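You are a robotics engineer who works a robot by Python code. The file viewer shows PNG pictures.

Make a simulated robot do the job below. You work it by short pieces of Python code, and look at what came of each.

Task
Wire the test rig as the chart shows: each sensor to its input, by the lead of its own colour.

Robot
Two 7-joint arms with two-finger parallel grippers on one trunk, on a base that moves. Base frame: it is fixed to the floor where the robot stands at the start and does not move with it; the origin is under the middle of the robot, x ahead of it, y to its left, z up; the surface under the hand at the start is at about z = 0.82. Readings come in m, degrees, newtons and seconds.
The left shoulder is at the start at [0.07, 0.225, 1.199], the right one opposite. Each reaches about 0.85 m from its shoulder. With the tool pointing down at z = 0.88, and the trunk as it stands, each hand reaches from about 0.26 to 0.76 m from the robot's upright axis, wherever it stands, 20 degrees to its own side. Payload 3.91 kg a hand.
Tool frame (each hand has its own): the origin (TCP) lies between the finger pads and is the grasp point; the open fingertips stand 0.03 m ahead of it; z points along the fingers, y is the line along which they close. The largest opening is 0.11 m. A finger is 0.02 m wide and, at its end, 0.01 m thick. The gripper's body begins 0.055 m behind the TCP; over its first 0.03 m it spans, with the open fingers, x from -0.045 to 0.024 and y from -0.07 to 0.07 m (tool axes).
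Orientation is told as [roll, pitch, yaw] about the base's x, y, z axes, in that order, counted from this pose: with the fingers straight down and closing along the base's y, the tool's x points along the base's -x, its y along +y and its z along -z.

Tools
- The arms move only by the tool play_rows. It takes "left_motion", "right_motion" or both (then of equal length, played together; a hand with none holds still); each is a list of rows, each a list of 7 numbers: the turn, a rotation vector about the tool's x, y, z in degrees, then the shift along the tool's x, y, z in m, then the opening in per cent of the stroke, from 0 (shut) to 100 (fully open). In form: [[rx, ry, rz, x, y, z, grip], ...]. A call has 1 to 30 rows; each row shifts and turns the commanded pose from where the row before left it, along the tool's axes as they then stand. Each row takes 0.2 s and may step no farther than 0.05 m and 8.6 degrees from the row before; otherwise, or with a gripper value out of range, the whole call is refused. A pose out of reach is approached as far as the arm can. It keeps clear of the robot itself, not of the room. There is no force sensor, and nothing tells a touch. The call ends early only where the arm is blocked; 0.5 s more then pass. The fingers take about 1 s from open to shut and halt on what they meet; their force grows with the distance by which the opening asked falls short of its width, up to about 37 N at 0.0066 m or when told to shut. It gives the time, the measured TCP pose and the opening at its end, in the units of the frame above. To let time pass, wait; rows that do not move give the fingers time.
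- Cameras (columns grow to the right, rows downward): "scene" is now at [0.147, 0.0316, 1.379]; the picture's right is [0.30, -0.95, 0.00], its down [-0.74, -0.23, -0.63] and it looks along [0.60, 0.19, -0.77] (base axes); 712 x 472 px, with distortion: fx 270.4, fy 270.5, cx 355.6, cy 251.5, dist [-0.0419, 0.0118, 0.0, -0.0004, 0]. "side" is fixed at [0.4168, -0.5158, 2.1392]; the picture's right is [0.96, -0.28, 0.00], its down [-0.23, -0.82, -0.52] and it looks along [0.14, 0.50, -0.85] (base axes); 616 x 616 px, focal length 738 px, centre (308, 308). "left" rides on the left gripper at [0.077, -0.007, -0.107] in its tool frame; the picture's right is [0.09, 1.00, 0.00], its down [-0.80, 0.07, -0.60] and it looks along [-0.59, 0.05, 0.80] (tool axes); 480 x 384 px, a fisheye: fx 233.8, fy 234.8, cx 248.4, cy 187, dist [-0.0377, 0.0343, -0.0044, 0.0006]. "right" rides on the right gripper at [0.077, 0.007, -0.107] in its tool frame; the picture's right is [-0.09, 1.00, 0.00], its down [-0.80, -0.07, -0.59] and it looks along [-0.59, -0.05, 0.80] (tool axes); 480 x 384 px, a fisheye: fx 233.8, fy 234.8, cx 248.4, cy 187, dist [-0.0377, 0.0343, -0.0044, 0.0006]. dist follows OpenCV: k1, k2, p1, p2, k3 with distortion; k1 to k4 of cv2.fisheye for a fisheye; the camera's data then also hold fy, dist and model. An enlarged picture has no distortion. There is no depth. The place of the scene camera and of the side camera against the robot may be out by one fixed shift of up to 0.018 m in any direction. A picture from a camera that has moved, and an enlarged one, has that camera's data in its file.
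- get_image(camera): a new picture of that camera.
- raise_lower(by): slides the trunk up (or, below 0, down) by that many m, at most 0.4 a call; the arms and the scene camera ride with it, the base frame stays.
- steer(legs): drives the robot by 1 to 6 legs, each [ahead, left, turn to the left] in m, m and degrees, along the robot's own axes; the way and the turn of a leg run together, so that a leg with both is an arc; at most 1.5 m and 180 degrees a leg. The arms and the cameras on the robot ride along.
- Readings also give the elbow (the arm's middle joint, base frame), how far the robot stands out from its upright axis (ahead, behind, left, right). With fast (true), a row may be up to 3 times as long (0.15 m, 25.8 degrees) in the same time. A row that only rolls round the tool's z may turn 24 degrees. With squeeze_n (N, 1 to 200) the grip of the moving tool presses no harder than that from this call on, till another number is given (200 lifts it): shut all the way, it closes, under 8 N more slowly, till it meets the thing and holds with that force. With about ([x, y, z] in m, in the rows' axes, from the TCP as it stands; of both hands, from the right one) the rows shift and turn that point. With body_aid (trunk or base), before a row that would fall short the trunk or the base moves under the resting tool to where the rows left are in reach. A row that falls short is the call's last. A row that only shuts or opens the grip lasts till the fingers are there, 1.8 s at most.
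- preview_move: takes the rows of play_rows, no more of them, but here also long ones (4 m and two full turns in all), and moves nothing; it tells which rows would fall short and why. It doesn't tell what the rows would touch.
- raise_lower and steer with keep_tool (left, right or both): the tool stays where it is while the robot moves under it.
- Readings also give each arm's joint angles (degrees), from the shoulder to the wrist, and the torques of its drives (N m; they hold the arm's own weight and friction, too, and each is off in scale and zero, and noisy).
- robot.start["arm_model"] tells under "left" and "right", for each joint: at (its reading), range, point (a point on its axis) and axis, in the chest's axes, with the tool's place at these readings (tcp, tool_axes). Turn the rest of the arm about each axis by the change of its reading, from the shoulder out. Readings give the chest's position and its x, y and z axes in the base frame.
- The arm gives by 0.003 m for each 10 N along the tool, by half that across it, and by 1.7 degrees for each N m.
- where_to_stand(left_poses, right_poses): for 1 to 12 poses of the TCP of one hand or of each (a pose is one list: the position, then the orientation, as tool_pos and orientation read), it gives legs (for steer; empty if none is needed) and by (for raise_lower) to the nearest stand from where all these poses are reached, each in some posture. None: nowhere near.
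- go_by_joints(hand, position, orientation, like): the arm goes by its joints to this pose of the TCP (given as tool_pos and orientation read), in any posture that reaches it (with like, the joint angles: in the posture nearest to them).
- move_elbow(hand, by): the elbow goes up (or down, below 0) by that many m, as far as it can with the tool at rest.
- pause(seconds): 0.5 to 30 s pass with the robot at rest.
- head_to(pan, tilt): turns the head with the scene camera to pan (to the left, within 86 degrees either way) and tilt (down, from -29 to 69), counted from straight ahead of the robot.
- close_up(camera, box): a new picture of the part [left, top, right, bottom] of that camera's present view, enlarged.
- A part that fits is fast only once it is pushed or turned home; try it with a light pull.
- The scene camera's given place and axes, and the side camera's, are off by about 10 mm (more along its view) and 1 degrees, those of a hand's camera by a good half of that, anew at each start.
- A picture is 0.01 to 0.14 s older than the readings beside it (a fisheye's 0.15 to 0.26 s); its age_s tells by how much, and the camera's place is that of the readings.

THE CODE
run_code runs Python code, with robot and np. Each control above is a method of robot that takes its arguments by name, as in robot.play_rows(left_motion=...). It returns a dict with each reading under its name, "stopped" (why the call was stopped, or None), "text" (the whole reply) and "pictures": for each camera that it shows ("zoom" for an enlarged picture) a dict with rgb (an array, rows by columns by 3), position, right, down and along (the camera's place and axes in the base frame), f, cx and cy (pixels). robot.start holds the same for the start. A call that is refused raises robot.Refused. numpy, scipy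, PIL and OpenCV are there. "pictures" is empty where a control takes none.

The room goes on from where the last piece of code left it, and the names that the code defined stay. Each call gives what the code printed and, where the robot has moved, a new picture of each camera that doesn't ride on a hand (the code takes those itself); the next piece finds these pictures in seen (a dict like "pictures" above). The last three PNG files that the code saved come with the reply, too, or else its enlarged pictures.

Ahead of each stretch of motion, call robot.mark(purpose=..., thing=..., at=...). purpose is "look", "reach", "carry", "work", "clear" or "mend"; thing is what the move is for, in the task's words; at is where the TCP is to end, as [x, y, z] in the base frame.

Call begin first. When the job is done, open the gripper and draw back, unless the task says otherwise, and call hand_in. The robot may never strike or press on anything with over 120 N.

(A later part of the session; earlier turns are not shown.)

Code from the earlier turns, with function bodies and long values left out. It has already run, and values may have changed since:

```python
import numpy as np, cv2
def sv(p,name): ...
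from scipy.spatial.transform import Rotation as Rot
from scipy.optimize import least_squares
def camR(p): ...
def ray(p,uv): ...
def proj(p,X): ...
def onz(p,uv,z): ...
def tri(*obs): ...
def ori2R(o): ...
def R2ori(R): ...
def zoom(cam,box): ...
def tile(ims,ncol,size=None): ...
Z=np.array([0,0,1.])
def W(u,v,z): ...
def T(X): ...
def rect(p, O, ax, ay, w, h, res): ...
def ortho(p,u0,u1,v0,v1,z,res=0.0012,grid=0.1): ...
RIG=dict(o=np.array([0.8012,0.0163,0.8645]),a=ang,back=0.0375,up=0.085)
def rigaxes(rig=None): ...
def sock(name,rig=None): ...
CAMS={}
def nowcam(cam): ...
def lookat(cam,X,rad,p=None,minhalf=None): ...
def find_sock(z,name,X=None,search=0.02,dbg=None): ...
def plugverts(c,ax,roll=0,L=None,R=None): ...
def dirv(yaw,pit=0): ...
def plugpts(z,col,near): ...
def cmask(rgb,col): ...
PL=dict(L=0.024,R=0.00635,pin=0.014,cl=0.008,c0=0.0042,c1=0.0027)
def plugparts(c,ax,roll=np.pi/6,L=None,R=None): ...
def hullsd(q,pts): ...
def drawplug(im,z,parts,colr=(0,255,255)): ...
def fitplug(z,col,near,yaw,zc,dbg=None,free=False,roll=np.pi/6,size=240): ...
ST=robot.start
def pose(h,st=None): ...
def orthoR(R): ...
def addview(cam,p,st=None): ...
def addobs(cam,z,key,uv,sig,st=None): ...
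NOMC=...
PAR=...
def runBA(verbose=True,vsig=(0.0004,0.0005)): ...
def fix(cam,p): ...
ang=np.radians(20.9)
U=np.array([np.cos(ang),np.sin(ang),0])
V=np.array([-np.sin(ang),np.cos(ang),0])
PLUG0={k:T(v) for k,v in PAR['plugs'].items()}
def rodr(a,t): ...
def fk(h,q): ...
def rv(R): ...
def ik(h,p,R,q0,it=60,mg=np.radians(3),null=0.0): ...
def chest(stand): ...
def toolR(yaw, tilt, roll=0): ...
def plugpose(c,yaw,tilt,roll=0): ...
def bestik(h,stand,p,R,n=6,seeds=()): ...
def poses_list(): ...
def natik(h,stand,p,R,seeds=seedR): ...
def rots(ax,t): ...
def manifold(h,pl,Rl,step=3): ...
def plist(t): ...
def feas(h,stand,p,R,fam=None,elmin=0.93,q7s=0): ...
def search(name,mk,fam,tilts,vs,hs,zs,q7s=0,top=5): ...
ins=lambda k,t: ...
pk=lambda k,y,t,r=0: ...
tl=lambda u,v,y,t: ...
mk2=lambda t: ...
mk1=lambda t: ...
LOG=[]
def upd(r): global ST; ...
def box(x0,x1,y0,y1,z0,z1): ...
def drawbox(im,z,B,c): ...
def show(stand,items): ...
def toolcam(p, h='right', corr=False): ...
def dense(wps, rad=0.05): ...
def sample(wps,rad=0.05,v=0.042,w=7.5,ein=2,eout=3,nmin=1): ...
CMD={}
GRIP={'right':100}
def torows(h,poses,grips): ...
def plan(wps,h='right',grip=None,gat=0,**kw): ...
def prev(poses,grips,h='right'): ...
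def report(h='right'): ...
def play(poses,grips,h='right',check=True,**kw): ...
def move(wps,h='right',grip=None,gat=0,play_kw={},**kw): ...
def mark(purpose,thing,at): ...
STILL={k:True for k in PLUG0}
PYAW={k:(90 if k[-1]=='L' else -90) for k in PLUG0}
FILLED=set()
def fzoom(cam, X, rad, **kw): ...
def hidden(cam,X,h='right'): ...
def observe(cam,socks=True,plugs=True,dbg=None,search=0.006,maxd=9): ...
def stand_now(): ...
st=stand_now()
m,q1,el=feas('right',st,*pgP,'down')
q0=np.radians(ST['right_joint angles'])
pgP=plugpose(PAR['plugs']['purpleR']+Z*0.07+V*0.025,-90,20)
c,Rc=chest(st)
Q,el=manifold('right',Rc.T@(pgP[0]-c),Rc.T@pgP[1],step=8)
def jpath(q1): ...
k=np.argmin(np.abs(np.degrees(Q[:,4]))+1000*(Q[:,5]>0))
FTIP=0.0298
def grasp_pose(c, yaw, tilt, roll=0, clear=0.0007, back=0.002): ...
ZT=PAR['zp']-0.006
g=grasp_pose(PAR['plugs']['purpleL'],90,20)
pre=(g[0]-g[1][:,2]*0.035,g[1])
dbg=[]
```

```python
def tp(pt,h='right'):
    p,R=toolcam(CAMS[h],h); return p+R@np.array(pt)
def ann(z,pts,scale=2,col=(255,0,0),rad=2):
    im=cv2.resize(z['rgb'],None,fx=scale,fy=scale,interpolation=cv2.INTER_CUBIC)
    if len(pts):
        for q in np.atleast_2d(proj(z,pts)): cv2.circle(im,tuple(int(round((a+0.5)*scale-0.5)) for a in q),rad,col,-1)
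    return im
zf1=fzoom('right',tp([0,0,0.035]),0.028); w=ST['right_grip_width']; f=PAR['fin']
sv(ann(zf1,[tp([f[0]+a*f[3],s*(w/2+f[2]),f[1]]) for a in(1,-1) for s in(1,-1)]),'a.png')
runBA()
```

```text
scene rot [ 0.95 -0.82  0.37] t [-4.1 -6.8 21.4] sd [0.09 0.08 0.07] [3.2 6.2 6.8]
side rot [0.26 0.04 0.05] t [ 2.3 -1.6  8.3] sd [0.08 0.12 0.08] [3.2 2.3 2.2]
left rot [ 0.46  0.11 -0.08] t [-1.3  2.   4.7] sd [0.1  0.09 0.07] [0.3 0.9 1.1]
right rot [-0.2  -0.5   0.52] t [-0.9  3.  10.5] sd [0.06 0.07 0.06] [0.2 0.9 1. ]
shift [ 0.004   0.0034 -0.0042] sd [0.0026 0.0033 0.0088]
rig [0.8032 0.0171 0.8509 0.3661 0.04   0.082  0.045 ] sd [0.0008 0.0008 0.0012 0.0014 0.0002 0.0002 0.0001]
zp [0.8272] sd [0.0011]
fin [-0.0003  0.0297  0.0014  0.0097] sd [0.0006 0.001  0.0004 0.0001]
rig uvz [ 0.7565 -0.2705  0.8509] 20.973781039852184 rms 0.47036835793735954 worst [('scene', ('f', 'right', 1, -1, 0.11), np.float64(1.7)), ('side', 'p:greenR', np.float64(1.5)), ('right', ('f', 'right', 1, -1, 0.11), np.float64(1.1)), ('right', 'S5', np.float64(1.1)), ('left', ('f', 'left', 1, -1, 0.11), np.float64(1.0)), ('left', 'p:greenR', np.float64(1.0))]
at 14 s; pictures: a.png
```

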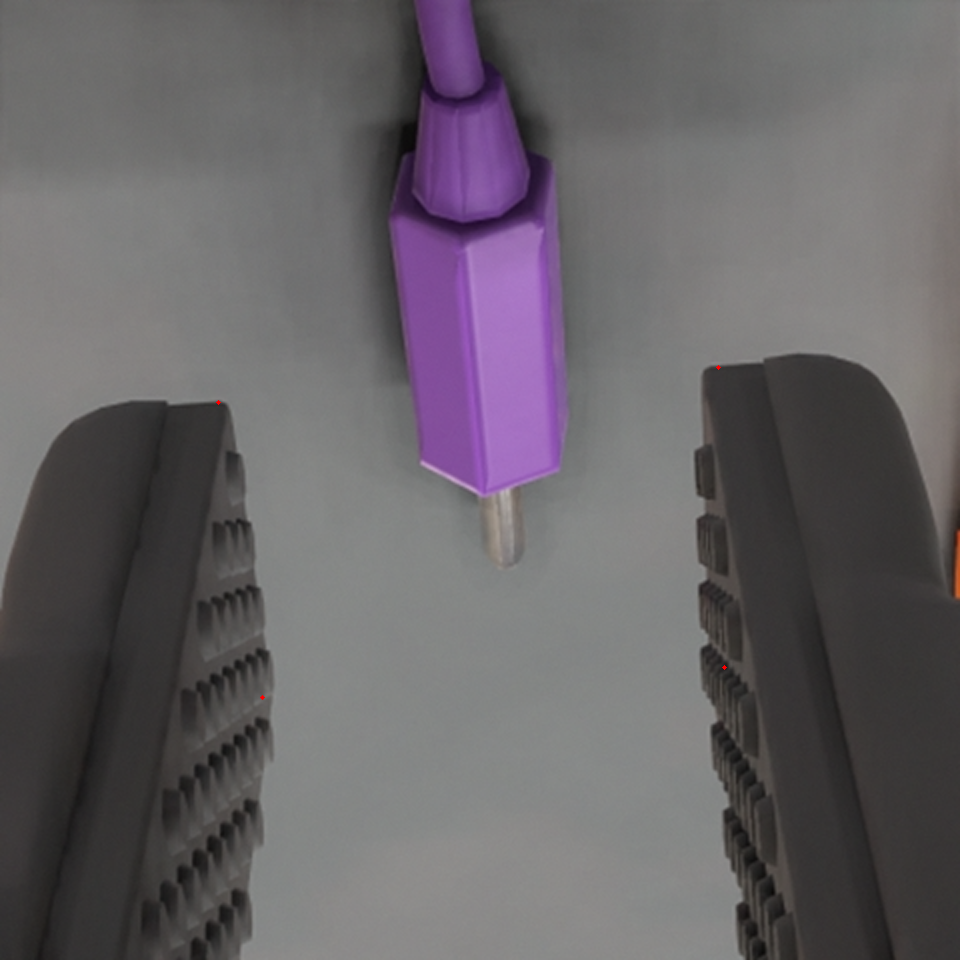

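```python
addobs('right',zf1['raw'],('f','right',-1,1,0.025),(224/2,402/2),0.0015); addobs('right',zf1['raw'],('f','right',1,1,0.025),(707/2,368/2),0.0015)
runBA(); ZT=PAR['zp']-0.006
def seeplug(col,near,yaw,h='right',dbg=None,size=480,roll=np.pi/6):
    nowcam(h); z=fzoom(h,near,0.035); r=fitplug(z,col,near,np.radians(yaw)+ang,PAR['zp'],dbg,size=size,roll=roll)
    print('plug',T(r[0]),'yaw %.1f'%np.degrees(r[1]-ang),'fit %.2f'%r[3],'moved',(T(r[0]-near)*1000).round(1)); return r[0],np.degrees(r[1]-ang)
def rel(target,h='right'):
    # commanded pose that brings the measured tool onto target
    pc,Rc=toolcam(CAMS[h],h); return CMD[h][0]+(target[0]-pc), target[1]@Rc.T@CMD[h][1]
dbg=[]; c,y=seeplug('purple',PAR['plugs']['purpleL'],90,dbg=dbg)
g=grasp_pose(c,y,20); print(T(g[0]))
mark('reach','purple lead',g[0])
r=move([rel(g)],v=0.02,ein=1,eout=2)
z=fzoom('right',tp([0,0,0.028]),0.028); im=z['rgb'].copy(); drawplug(im,z,plugparts(c,dirv(np.radians(y)+ang))); 
c2,y2=seeplug('purple',c,y,dbg=dbg)
nowcam('scene'); zs=fzoom('scene',c,0.04)
sv(tile([im,dbg[0],dbg[1],zs['rgb'][:,116:596]],2),'a.png')
```

```text
scene rot [ 0.98 -0.82  0.37] t [-4.1 -6.7 21.7] sd [0.08 0.08 0.07] [3.2 6.2 6.8]
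side rot [0.26 0.05 0.05] t [ 2.6 -1.5  9. ] sd [0.08 0.12 0.08] [3.1 2.3 2.1]
left rot [ 0.46  0.12 -0.08] t [-1.2  1.7  5.2] sd [0.09 0.09 0.07] [0.3 0.8 0.9]
right rot [-0.2  -0.5   0.53] t [-0.9  2.6 11. ] sd [0.06 0.06 0.06] [0.2 0.8 0.9]
shift [ 0.0041  0.0034 -0.0042] sd [0.0026 0.0033 0.0088]
rig [0.8031 0.0172 0.8504 0.3661 0.04   0.0819 0.045 ] sd [0.0008 0.0008 0.0011 0.0014 0.0002 0.0002 0.0001]
zp [0.8268] sd [0.0011]
fin [0.     0.0296 0.0011 0.0097] sd [0.0005 0.001  0.0002 0.0001]
rig uvz [ 0.7564 -0.2704  0.8504] 20.97701092192686 rms 0.4684685740800706 worst [('scene', ('f', 'right', 1, -1, 0.11), np.float64(1.6)), ('side', 'p:greenR', np.float64(1.5)), ('right', 'S5', np.float64(1.1)), ('left', ('f', 'left', 1, -1, 0.11), np.float64(1.0)), ('right', ('f', 'right', 1, -1, 0.11), np.float64(1.0)), ('left', 'p:greenR', np.float64(0.9))]
plug [0.3877 0.0342 0.8268] yaw 89.6 fit 0.18 moved [ 0.3 -0.5  0. ]
[0.3877 0.0221 0.8529]
["right joints allow a turn about the tool's z of: [100.0, -240.0]"]
t 15.2 tcp [0.3876 0.0208 0.8541] grip 0.025 read-cmd [ 1.7 -1.8  0.7] cam-cmd [ 3.  -0.7  0.8] rot [-0.06 -0.22 -0.  ]
  q [77.1, 84.5, -128.8, 128.3, -24.5, -23.8, 66.3] el [ 0.44 -0.3   1.28] chest z 1.2975 tq [5.15, 1.72, 4.1, 4.29, 0.59, 0.26, -0.02]
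plug [0.3895 0.0345 0.8268] yaw 89.9 fit 0.25 moved [1.8 0.3 0. ]
at 15 s; pictures: scene, side, a.png
```

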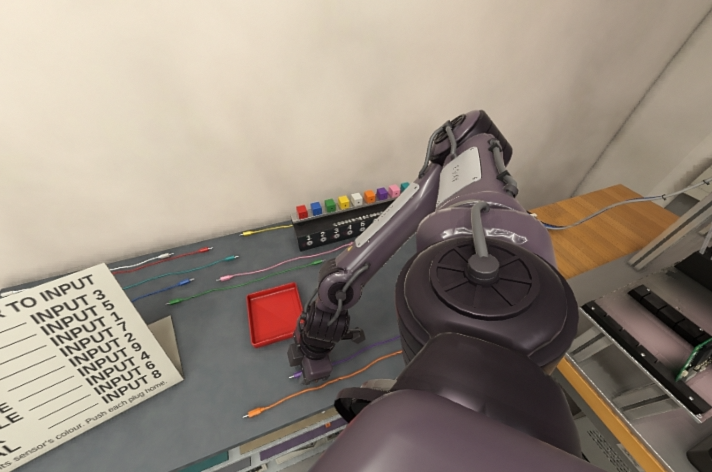

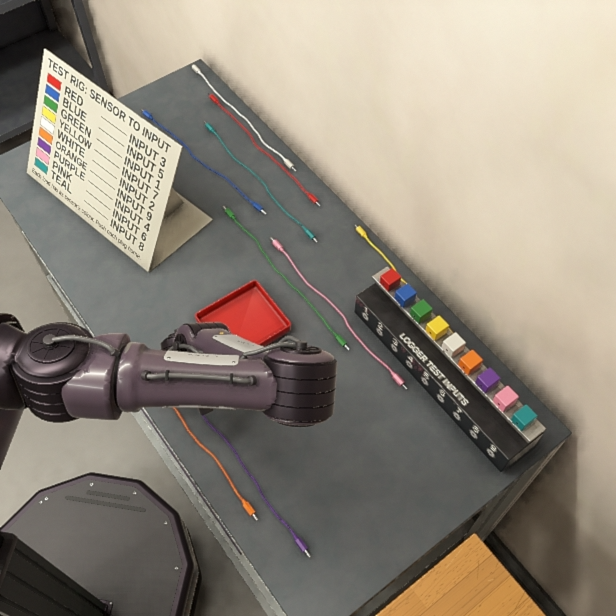

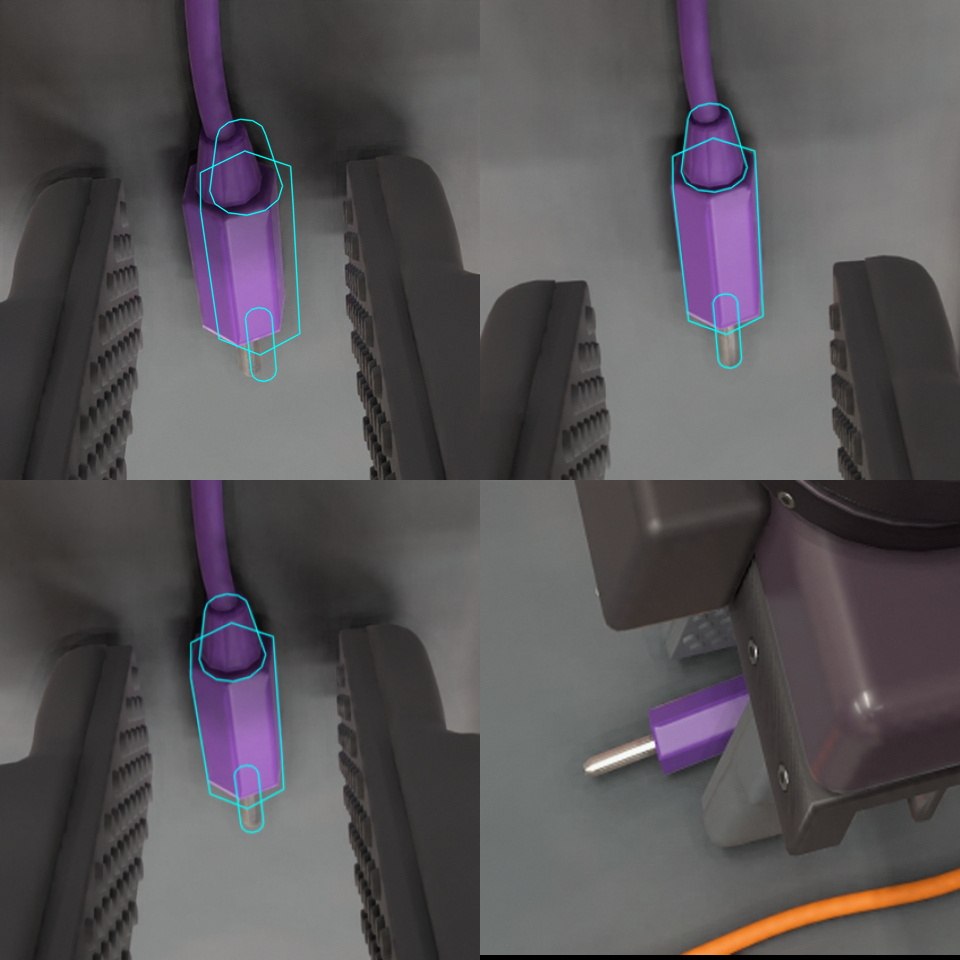

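```python
def grip(g,h='right',**kw):
    r=upd(robot.play_rows(**{h+'_motion':[[0,0,0,0,0,0,float(g)]]},**kw)); GRIP[h]=g; report(h); return r
zh0=fzoom('right',tp([0,0,0.028]),0.02); zs0=fzoom('scene',c,0.03)
grip(0)
zh1=fzoom('right',tp([0,0,0.028]),0.02); nowcam('scene'); zs1=fzoom('scene',c,0.03)
sv(tile([zh0,zh1,zs0['rgb'][:,116:596],zs1['rgb'][:,116:596]],2),'a.png')
```

```text
t 16.0 tcp [0.3877 0.0208 0.8549] grip 0.0106 read-cmd [ 1.8 -1.8  1.5] cam-cmd [ 1.9 -0.1  1. ] rot [-0.16 -0.12  0.02]
  q [77.2, 84.6, -128.7, 128.3, -24.8, -23.7, 66.3] el [ 0.44 -0.3   1.28] chest z 1.2975 tq [5.13, 1.1, 4.77, 4.33, 0.64, 0.24, 0.09]
at 16 s; pictures: scene, side, a.png
```

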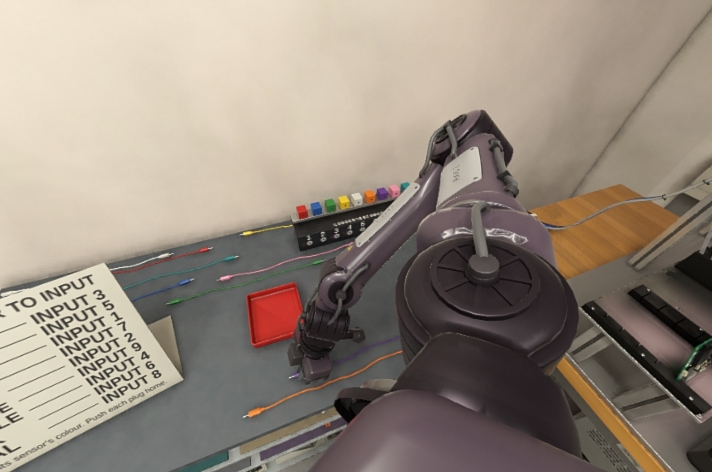

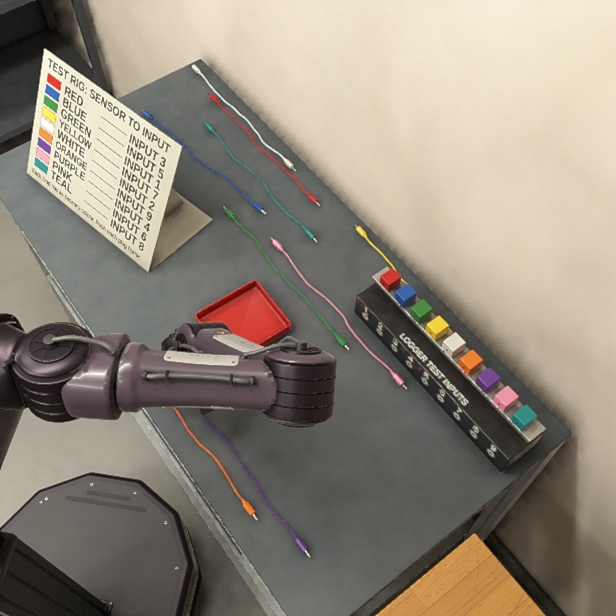

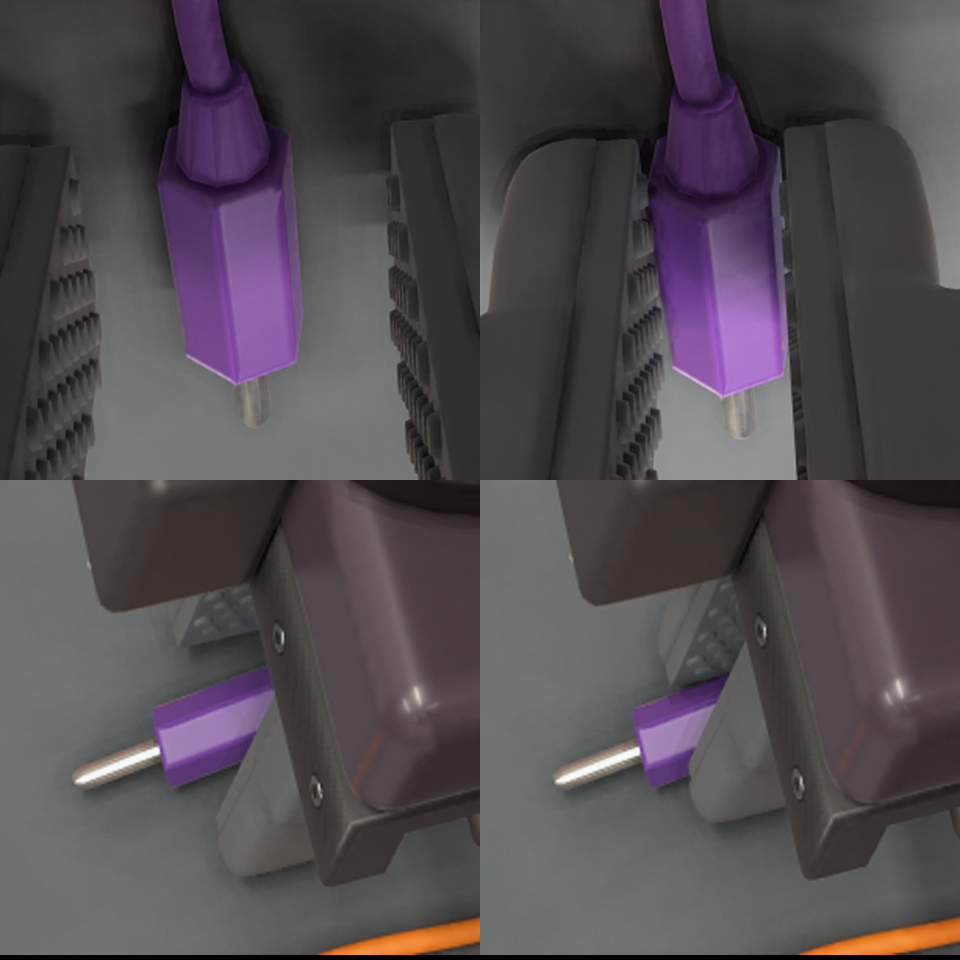

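```python
STILL['purpleL']=STILL['purpleR']=False
def intool(z,h='right'):
    # the same picture, with its camera given in the tool frame
    q=dict(z); mr=Rot.from_rotvec(PAR['mr'][h]).as_matrix()
    q['position']=NOMC[h][0]+NOMC[h][1].T@PAR['mt'][h]; q['right'],q['down'],q['along']=mr@NOMC[h][1]; return q
zt=intool(zh1); Rg=toolR(0,20); At=Rg.T@U; Nt=Rg.T@Z
d=ray(zt,(741-480,432)); o=zt['position']
for hgt in (0.001,0.002,0.003):
    s=(np.array([0,0,FTIP])@Nt+hgt-o@Nt)/(d@Nt); tip=o+s*d; print(hgt,tip,'ahead of fingertip centre',(tip-np.array([0,0,FTIP]))@At)
s=(np.array([0,0,FTIP])@Nt+0.0015-o@Nt)/(d@Nt); TIP=o+s*d
def inspose(name,gap,tilt,tip=None,roll=0,yaw=0):
    R=toolR(np.degrees(RIG['a']-ang)+yaw,tilt,roll); n,l=rigaxes(); return sock(name)-n*gap-R@(TIP if tip is None else tip),R
t1=inspose('I4',0.012,20)
mark('carry','purple lead to input 4',t1[0])
p0,R0_=CMD['right']
po,gr=plan([(p0+Z*0.11+U*0.02,R0_),(t1[0]-U*0.06+Z*0.09,t1[1]),(t1[0]-U*0.02,t1[1]),t1],rad=[0,0.07,0.06,0.02,0],eout=4); print(len(po),prev(po,gr))
r=play(po,gr)
sv(cv2.resize(CAMS['right']['rgb'],None,fx=2,fy=2,interpolation=cv2.INTER_CUBIC),'b.png')
nowcam('scene'); nowcam('side')
zh=fzoom('right',sock('I4')-U*0.015,0.022); zs=fzoom('scene',sock('I4')-U*0.015,0.035); zd=fzoom('side',sock('I4')-U*0.015,0.035)
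sv(tile([zh,zs['rgb'][:,116:596],cv2.resize(zd['rgb'],(480,480))],3),'a.png')
```

```text
0.001 [-0.0263  0.0001  0.0383] ahead of fingertip centre 0.02764503394770357
0.002 [-0.0253  0.0001  0.0369] ahead of fingertip centre 0.02624488947222649
0.003 [-0.0244  0.0002  0.0355] ahead of fingertip centre 0.024844744996749404
21 every row is in reach
["right joints allow a turn about the tool's z of: [50.0, -290.0]"]
t 20.7 tcp [ 0.7096 -0.2296  0.8768] grip 0.0105 read-cmd [ 2.4 -4.1 -0.1] cam-cmd [ 0.7 -3.  -1.3] rot [ 0.16 -0.15  0.34]
  q [81.2, 95.5, -116.7, 83.5, -37.6, -6.3, 122.6] el [ 0.41 -0.34  1.29] chest z 1.2966 tq [5.0, 2.3, 7.13, -0.52, 0.71, -0.22, -0.05]
at 21 s; pictures: scene, side, b.png, a.png
```

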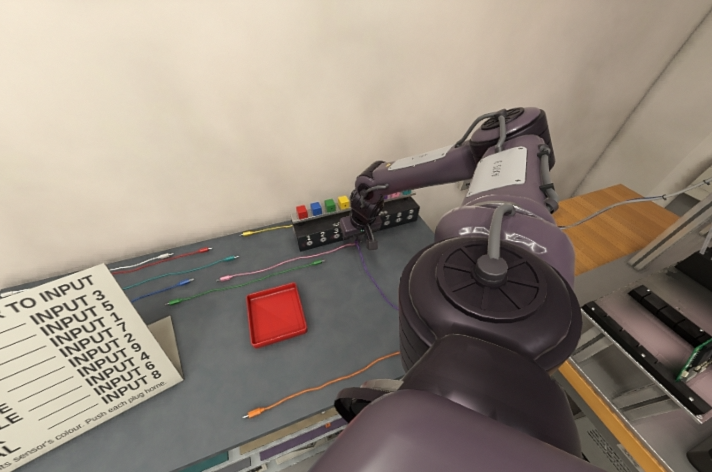

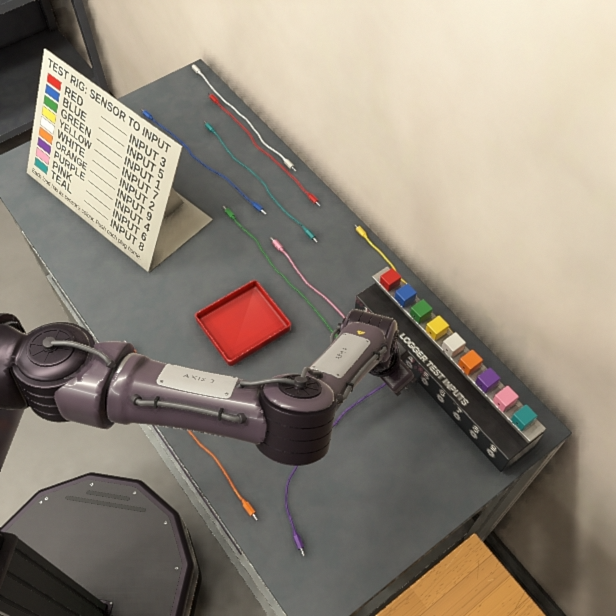

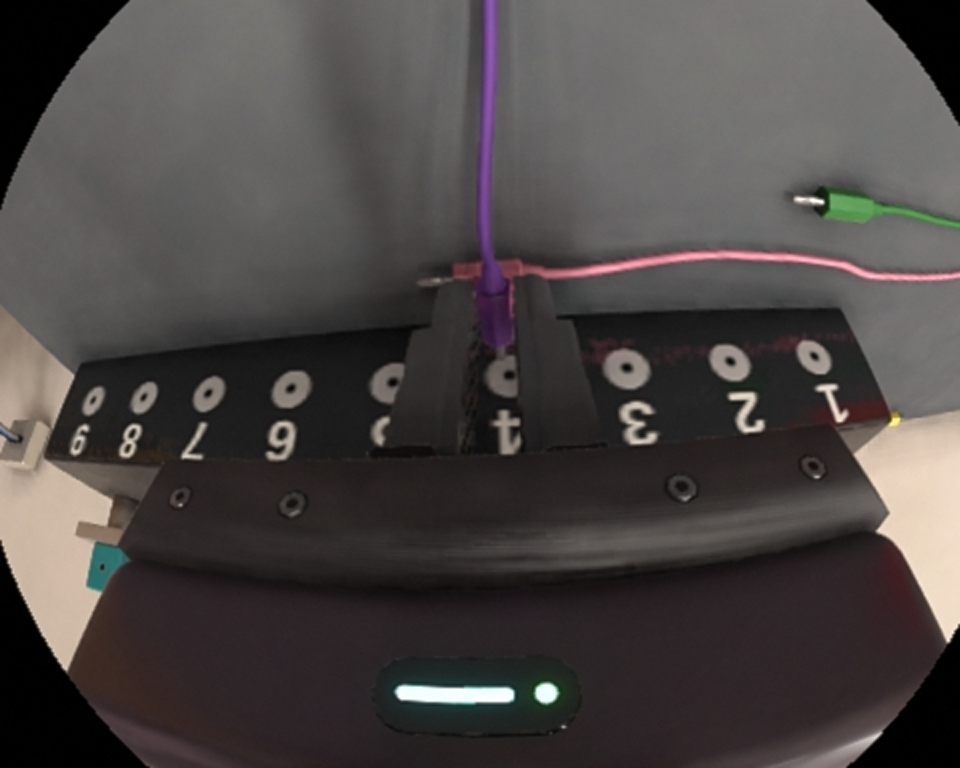

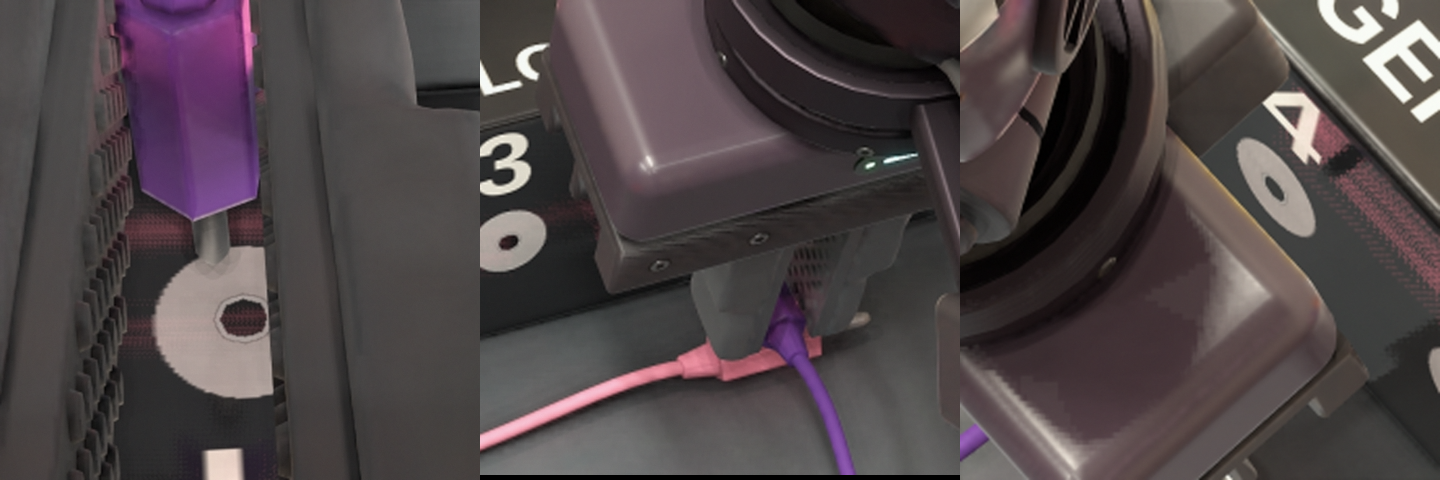

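```python
def crop(z,c,half,scale=4,marks=()):
    x0,y0=int(c[0]-half),int(c[1]-half); im=cv2.getRectSubPix(z['rgb'],(2*half,2*half),(x0+half-0.5,y0+half-0.5)); im=cv2.resize(im,None,fx=scale,fy=scale,interpolation=cv2.INTER_CUBIC)
    for k in range(-(-x0//20)*20,x0+2*half,20):
        x=int((k-x0+0.5)*scale); cv2.line(im,(x,0),(x,6),(255,255,0),1); cv2.putText(im,str(k),(x-12,18),0,0.4,(255,255,0),1)
    for k in range(-(-y0//20)*20,y0+2*half,20):
        y=int((k-y0+0.5)*scale); cv2.line(im,(0,y),(6,y),(255,255,0),1); cv2.putText(im,str(k),(8,y+4),0,0.4,(255,255,0),1)
    for m in marks: cv2.circle(im,(int(round((m[0]-x0+0.5)*scale)),int(round((m[1]-y0+0.5)*scale))),2,(255,0,0),-1)
    return im
stg=[l for l in LOG if abs(l['t']-16.0)<0.05][0]
pa,Ra=pose('right',stg); pb,Rb=toolcam(zh1); pg_=(pa+pb)/2; Rg_=orthoR(Ra+Rb)
w=0.0106; f=PAR['fin']
pts=[pg_+Rg_@np.array([a*f[3],s*(w/2+f[2]),f[1]]) for a in(-1,1) for s in(-1,1)]+[pg_+Rg_@TIP]
m=proj(zs1,pts); print(m)
sv(tile([crop(zs1,(290,265),115,4,m),crop(zh1,(235,330),115,4)],2),'a.png')
```

```text
[[302.6219 202.7141]
 [320.8826 284.1258]
 [422.7389 174.3308]
 [442.2772 254.1123]
 [198.807  291.1888]]
at 21 s; pictures: a.png
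```

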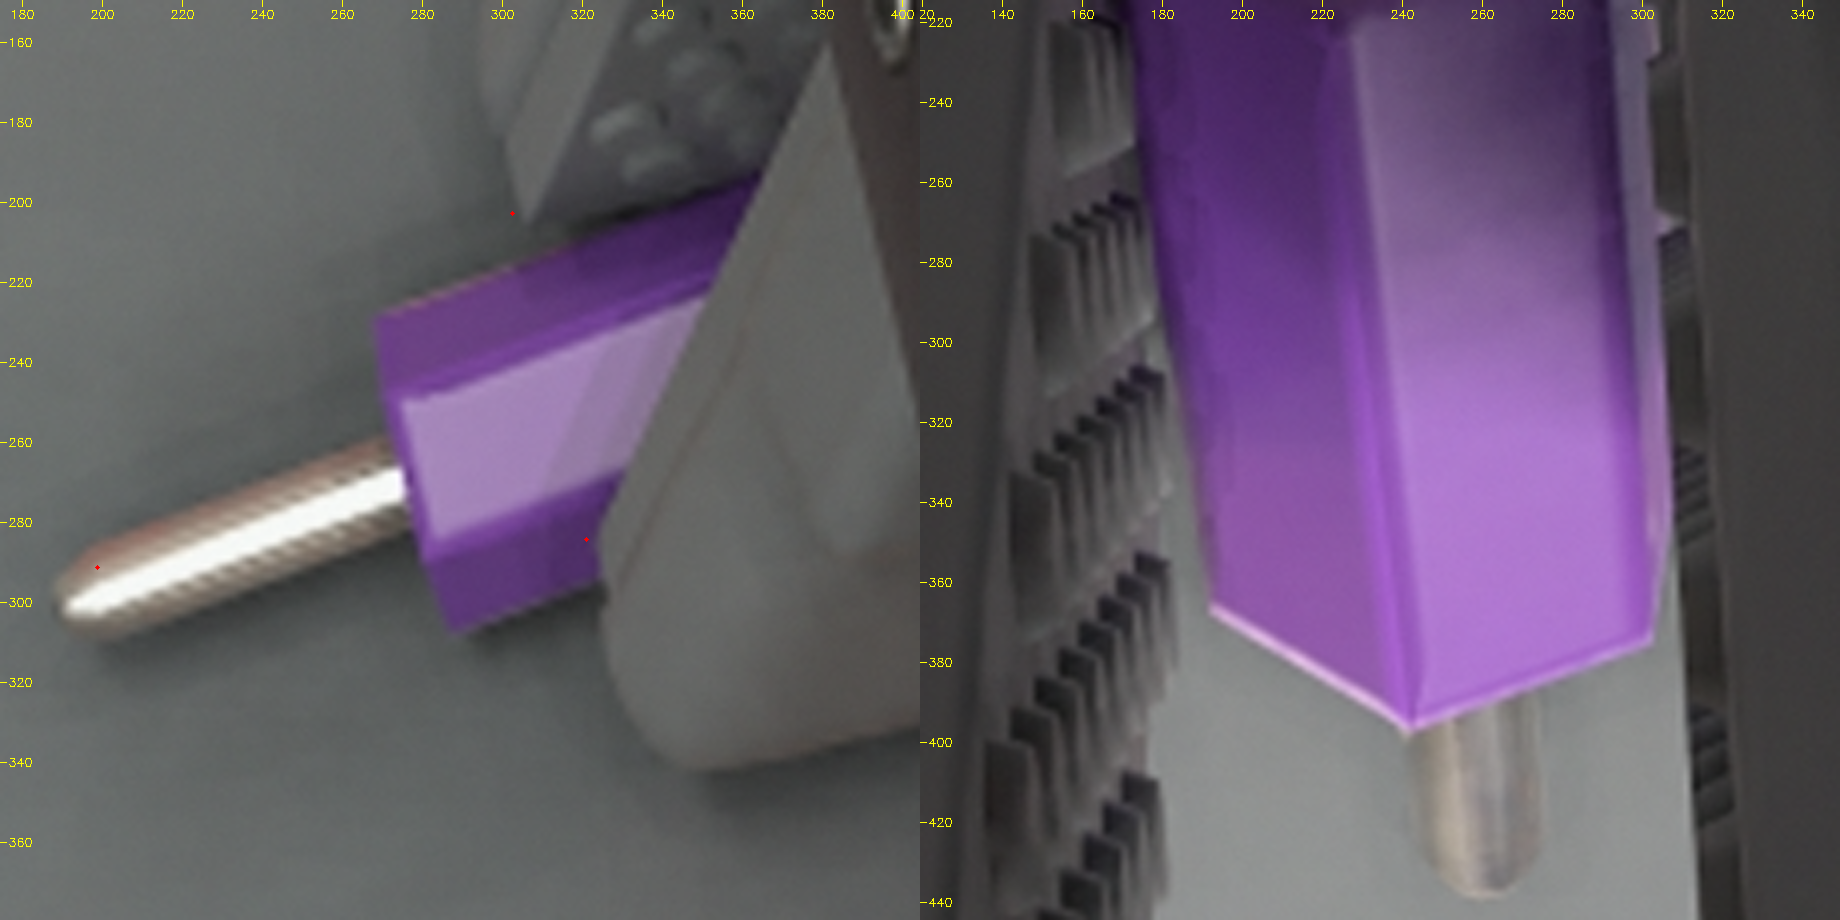

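```python
zt=intool(zh1); Yt=np.array([0,1.,0])
def hv(F,R,a,roll=0): return F+R*(np.cos(np.radians(a)+roll)*Yt+np.sin(np.radians(a)+roll)*Nt)
def res(x):
    F=x[:3]; R=x[3]; pin=x[4]; sh=x[5:7]; ro=x[7]
    a=proj(zt,[hv(F,R,90,ro),hv(F,R,150,ro),hv(F,R,30,ro),F+At*pin])-np.array([(242,397),(192,366.5),(302,375),(261,432)])
    b=proj(zs1,pg_+np.array([F+At*pin,hv(F,R,150,ro),hv(F,R,-30,ro),[-f[3],-(w/2+f[2]),f[1]]])@Rg_.T)+sh-np.array([(188.5,301.5),(267.5,228.5),(288,308.5),(306.5,206)])
    return np.r_[a.ravel(),b.ravel()]
o=least_squares(res,np.r_[TIP-At*0.014,0.006,0.014,0,0,0],x_scale=[1e-3]*5+[1,1,0.1]); print(o.x,o.fun.round(1))
F=o.x[:3]; TIP=F+At*o.x[4]; print('TIP',TIP,'ahead',(TIP-[0,0,FTIP])@At,'height',(TIP-[0,0,FTIP])@Nt)
def rig_in_tool(names,h='right',dbg=None,search=0.007):
    # tool pose that explains the sockets as seen now; also files the view for the calibration
    obs=[]
    for nme in names:
        X=sock(nme)
        if nme in FILLED or hidden(h,X): continue
        z=fzoom(h,X,0.016+search)
        if z is None: continue
        dd=[]; uv,sc=find_sock(z,nme,search=search,dbg=dd)
        if sc>0.85:
            obs.append((nme,ray(intool(z,h),uv))); addobs(h,z['raw'],nme,uv,0.0004)
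            if dbg is not None: dbg+=dd
    return obs
def solve_tool(obs,h='right',rs=0.15,verbose=True):
    pa,Ra=pose(h); pb,Rb=toolcam(CAMS[h],h); p0=(pa+pb)/2; R0=orthoR(Ra+Rb); o_=intool(CAMS[h],h)['position']
    X=np.array([sock(n) for n,_ in obs]); D=np.array([d for _,d in obs])
    def res(x):
        R=Rot.from_rotvec(x[3:]).as_matrix()@R0; c=(X-p0-x[:3])@R-o_; c/=np.linalg.norm(c,axis=1)[:,None]
        return np.r_[((c-D)/0.0005).ravel(),x[:3]/0.0015,x[3:]/np.radians(rs)]
    o=least_squares(res,np.zeros(6),x_scale=1e-3,loss='soft_l1'); cov=np.linalg.inv(o.jac.T@o.jac)
    if verbose: print('seen',[n for n,_ in obs],'res mrad',(np.linalg.norm(o.fun[:-6].reshape(-1,3),axis=1)*0.5).round(2),'dp',(T(o.x[:3])*1000).round(1),'dr',np.degrees(T(o.x[3:])).round(2))
    return p0+o.x[:3],Rot.from_rotvec(o.x[3:]).as_matrix()@R0
INP=['I%d'%k for k in range(1,10)]; SEN=['S%d'%k for k in range(1,10)]
dbg=[]; obs=rig_in_tool(INP+SEN,dbg=dbg); pt,Rt=solve_tool(obs)
print('tip - socket (u,v,z) mm',T(pt+Rt@TIP-sock('I4'))*1000,'axis',T(Rt@At))
z=intool(fzoom('right',tp(TIP),0.014)); sv(tile([ann(z,[TIP,Rt.T@(sock('I4')-pt),hv(F,o.x[3],90)]),tile(dbg,5)],2),'a.png')
```

```text
[-0.0144 -0.      0.0353  0.006   0.0139  3.3127  2.473   0.1746] [-0.  -0.2 -0.   0.4 -0.   0.3 -0.5 -0.2 -0.   0.6  0.7  0.1 -0.1  0.1 -0.6 -0.8]
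TIP [-0.0275 -0.      0.0401] ahead 0.029327933370701692 height -0.0002349210079830456
seen ['I1', 'I2', 'I3', 'I6', 'I7', 'I8', 'I9'] res mrad [0.02 0.08 0.14 0.33 0.2  0.03 0.09] dp [-0.4  0.6  0.5] dr [ 0.03 -0.   -0.02]
tip - socket (u,v,z) mm [-8.3287 -2.8178 -1.7989] axis [1.     0.0064 0.004 ]
at 21 s; pictures: a.png
```

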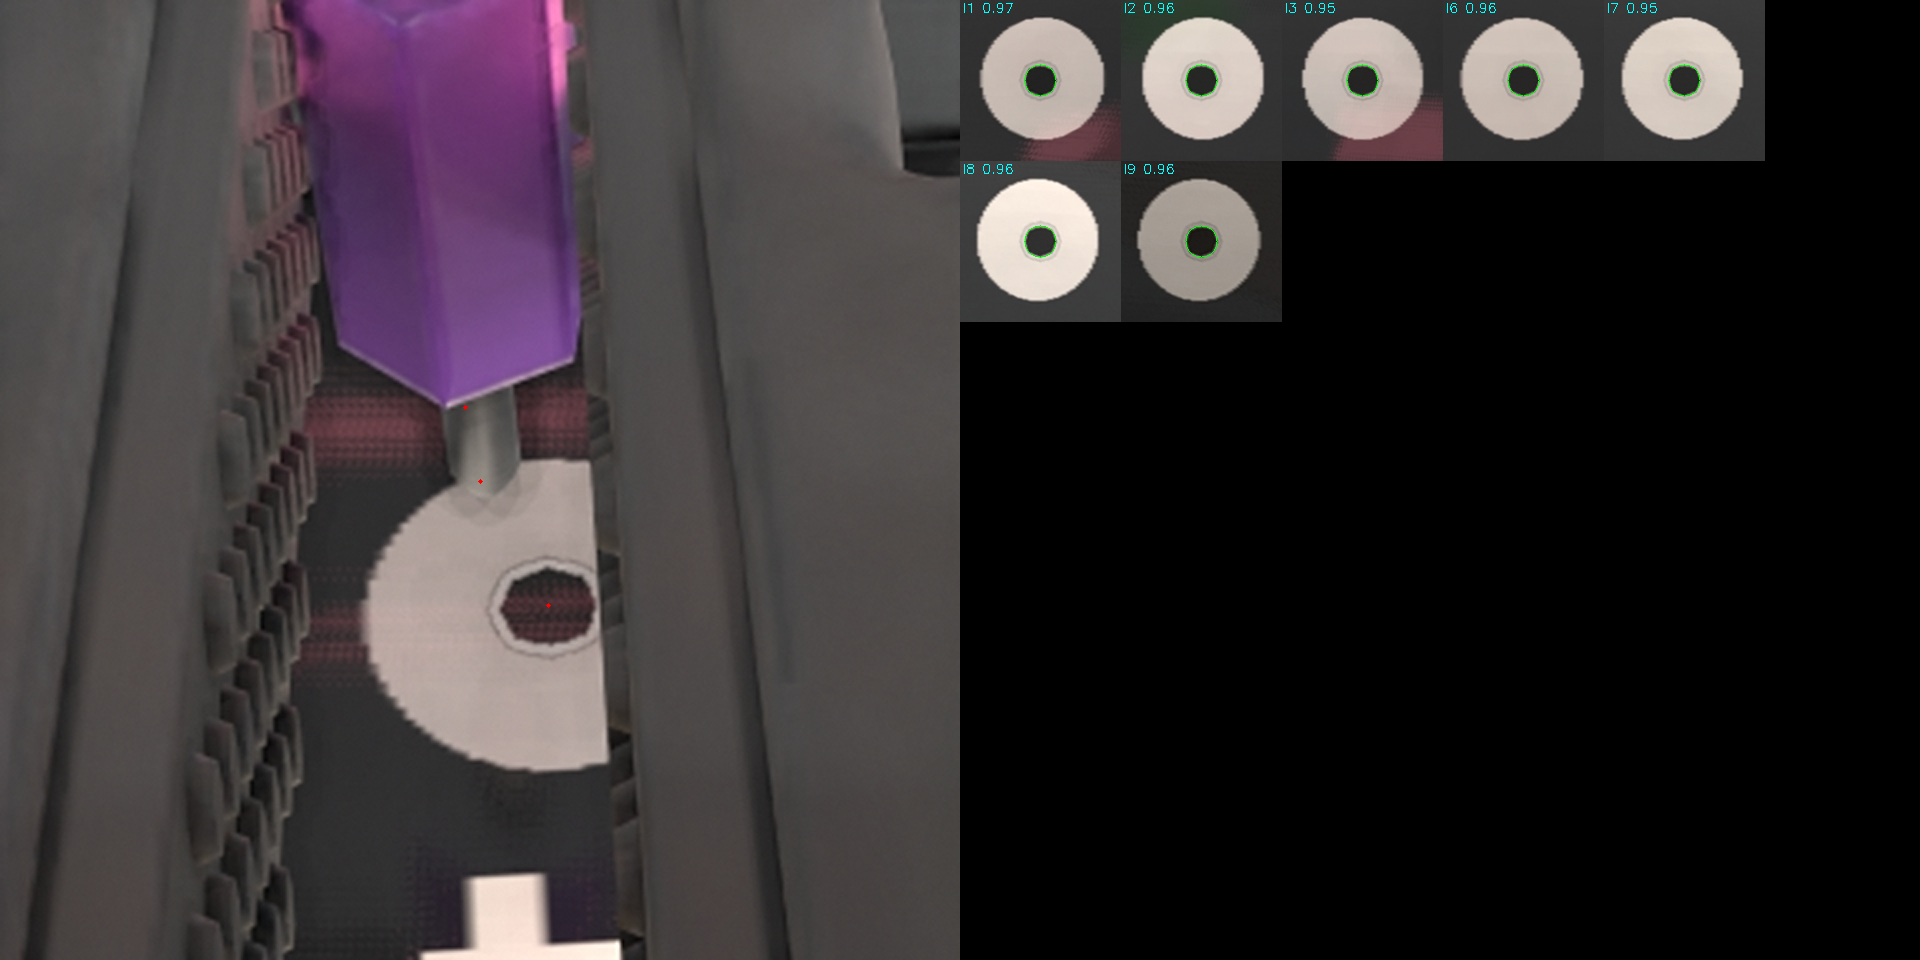

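```python
PL.update(R=0.006,pin=0.014)
def measure(name,tip=None,names=None,show='a.png',verbose=True):
    global PT,RTL
    tip=TIP if tip is None else tip
    obs=rig_in_tool(names or INP+SEN); PT,RTL=solve_tool(obs,verbose=verbose); n,l=rigaxes()
    d=PT+RTL@tip-sock(name); e=np.array([d@n,d@l,d[2]]); a=RTL@At
    print(name,'tip-socket (in,left,up) mm',(e*1000).round(2),'axis yaw %.2f pitch %.2f'%(np.degrees(a@l),np.degrees(a[2])),'seen-cmd',(T(PT-CMD['right'][0])*1000).round(2))
    if show:
        z=intool(fzoom('right',tp(tip-At*0.006),0.014)); im=ann(z,[tip],scale=1.5); im2=proj(z,RTL.T@(sock(name)-PT)); cv2.circle(im,tuple(int((a+0.5)*1.5) for a in im2),2,(0,255,0),-1); sv(im,show)
    return e
def shift(e):
    n,l=rigaxes(); return (CMD['right'][0]+n*e[0]+l*e[1]+Z*e[2],CMD['right'][1])
e=np.array([-0.00833,-0.00282,-0.0018])
mark('work','purple plug into input 4',shift([0.014-e[0],-e[1],-e[2]])[0])
move([shift([-0.0012-e[0],-e[1],-e[2]])],v=0.006,ein=0,eout=1)
e=measure('I4')
```

```text
["right joints allow a turn about the tool's z of: [50.0, -290.0]"]
t 22.1 tcp [ 0.7158 -0.2259  0.8794] grip 0.0105 read-cmd [ 1.5 -3.2  0.7] cam-cmd [ 0.  -2.7 -0.1] rot [ 0.16 -0.03  0.19]
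  q [81.2, 94.4, -116.3, 82.3, -38.1, -5.8, 122.8] el [ 0.41 -0.34  1.29] chest z 1.2966 tq [6.11, 2.53, 7.19, -0.51, 0.56, -0.14, -0.08]
seen ['I1', 'I2', 'I3', 'I6', 'I7', 'I8', 'I9'] res mrad [0.18 0.07 0.17 0.21 0.28 0.11 0.09] dp [ 0.2  0.9 -1. ] dr [0.02 0.01 0.06]
I4 tip-socket (in,left,up) mm [-1.47  0.99 -0.54] axis yaw 0.35 pitch 0.11 seen-cmd [ 0.97 -2.03 -0.68]
at 22 s; pictures: scene, side, a.png
```

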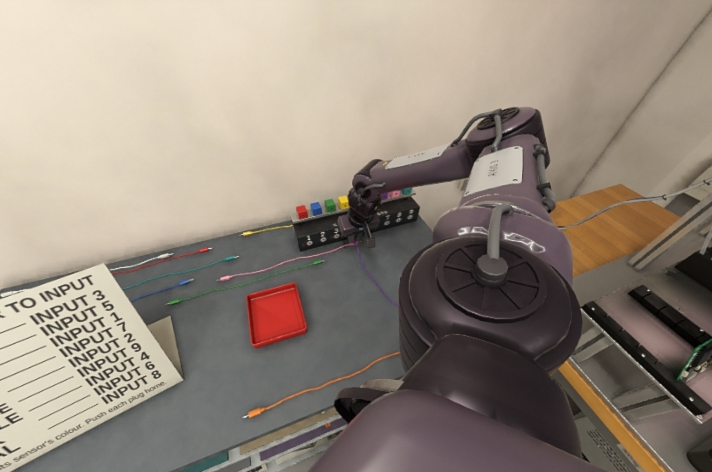

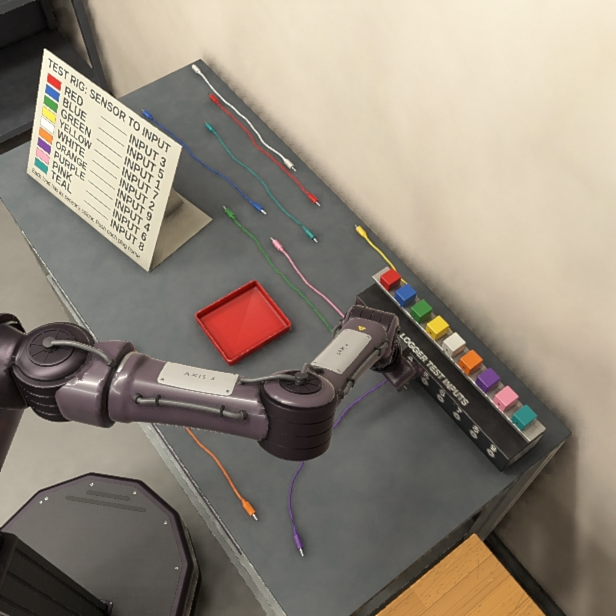

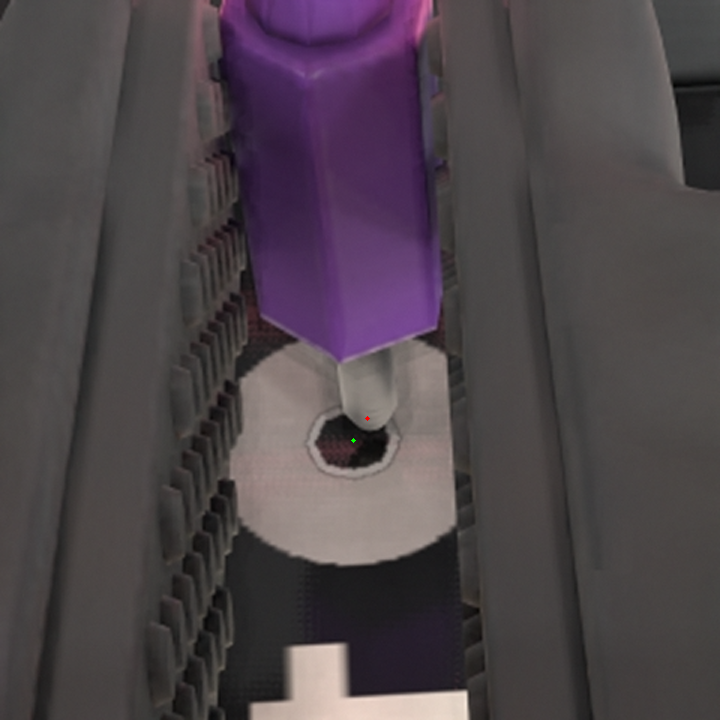

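```python
def steps(es,hold=0):
    # rows to the given (in,left,up) offsets from the present commanded pose
    po=[shift(e) for e in es]; po+= [po[-1]]*hold; return po,[GRIP['right']]*len(po)
play(*steps([[0.0005,-0.001,0.00055],[0.0012,-0.001,0.00055],[0.0035,-0.001,0.00055]]))
e=measure('I4')
```

```text
["right joints allow a turn about the tool's z of: [50.0, -290.0]"]
t 23.0 tcp [ 0.7194 -0.226   0.8786] grip 0.0105 read-cmd [ 1.6 -2.3 -0.7] cam-cmd [ 2.  -2.4 -0.5] rot [ 0.22 -0.06  0.26]
  q [81.2, 93.9, -116.2, 81.3, -38.3, -5.3, 122.7] el [ 0.41 -0.33  1.29] chest z 1.2966 tq [5.4, 2.39, 6.95, -0.49, 0.63, -0.21, 0.0]
seen ['I1', 'I2', 'I3', 'I5', 'I6', 'I7', 'I8', 'I9'] res mrad [0.1  0.08 0.16 0.17 0.12 0.31 0.07 0.21] dp [-1.9  1.   0.8] dr [0.05 0.   0.05]
I4 tip-socket (in,left,up) mm [0.94 0.63 0.88] axis yaw 0.31 pitch 0.08 seen-cmd [-0.11 -1.37  0.21]
at 23 s; pictures: scene, side, a.png
```

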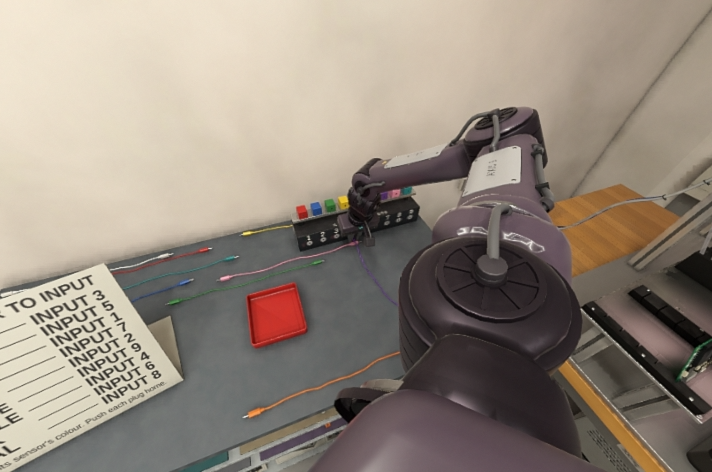

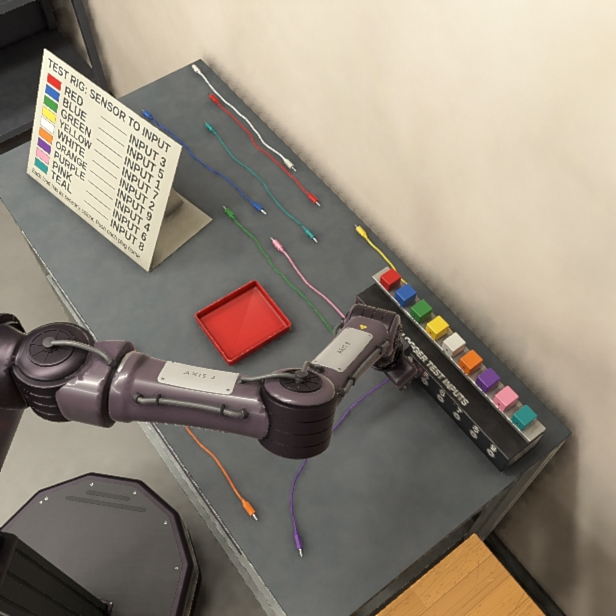

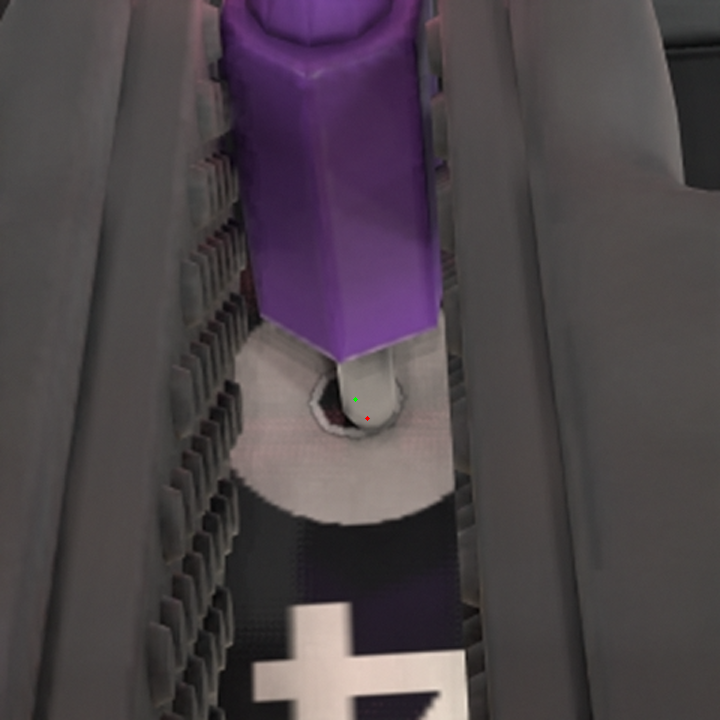

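```python
def force(st0,st1,h='right'):
    # rough force on the tool from the change in drive torques (in,left,up), as the hand pushes
    c,Rc=chest(stand_now()); x,R,Ps,As=fk(h,np.radians(st1[h+'_joint angles'])); J=np.cross(As,x+R[:,2]*0.03-Ps)
    dt=np.array(st1[h+'_joint torques'])-np.array(st0[h+'_joint torques']); w=1/np.array([.4,.4,.3,.2,.1,.1,.1])
    return T(Rc@np.linalg.lstsq(J*w[:,None],dt*w,rcond=None)[0]).round(1)
stfree=LOG[-2]; print('force now',force(stfree,ST))
play(*steps([[0.0,-0.0006,-0.0011],[0.001,-0.0006,-0.0011],[0.003,-0.0006,-0.0011],[0.005,-0.0006,-0.0011]]))
e=measure('I4'); print('force',force(stfree,ST))
```

```text
force now [ 1.1  0.  -2.3]
["right joints allow a turn about the tool's z of: [50.0, -290.0]"]
t 24.1 tcp [ 0.7222 -0.2268  0.8775] grip 0.0106 read-cmd [-0.6 -2.4 -0.7] cam-cmd [-1.  -2.1  1. ] rot [-0.04  0.11  0.14]
  q [80.9, 92.8, -116.2, 79.9, -38.5, -4.6, 122.8] el [ 0.41 -0.33  1.29] chest z 1.2979 tq [7.31, 1.59, 8.38, -1.28, 1.29, -0.19, 0.01]
seen ['I1', 'I2', 'I3', 'I5', 'I6', 'I7', 'I8', 'I9'] res mrad [0.16 0.08 0.36 0.32 0.16 0.09 0.13 0.08] dp [-1.1  0.9 -0. ] dr [ 0.16 -0.01  0.08]
I4 tip-socket (in,left,up) mm [ 4.09 -0.09 -0.42] axis yaw 0.26 pitch -0.10 seen-cmd [-1.87 -1.42  0.13]
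force [ 3.   0.7 -0.3]
at 24 s; pictures: scene, side, a.png
```

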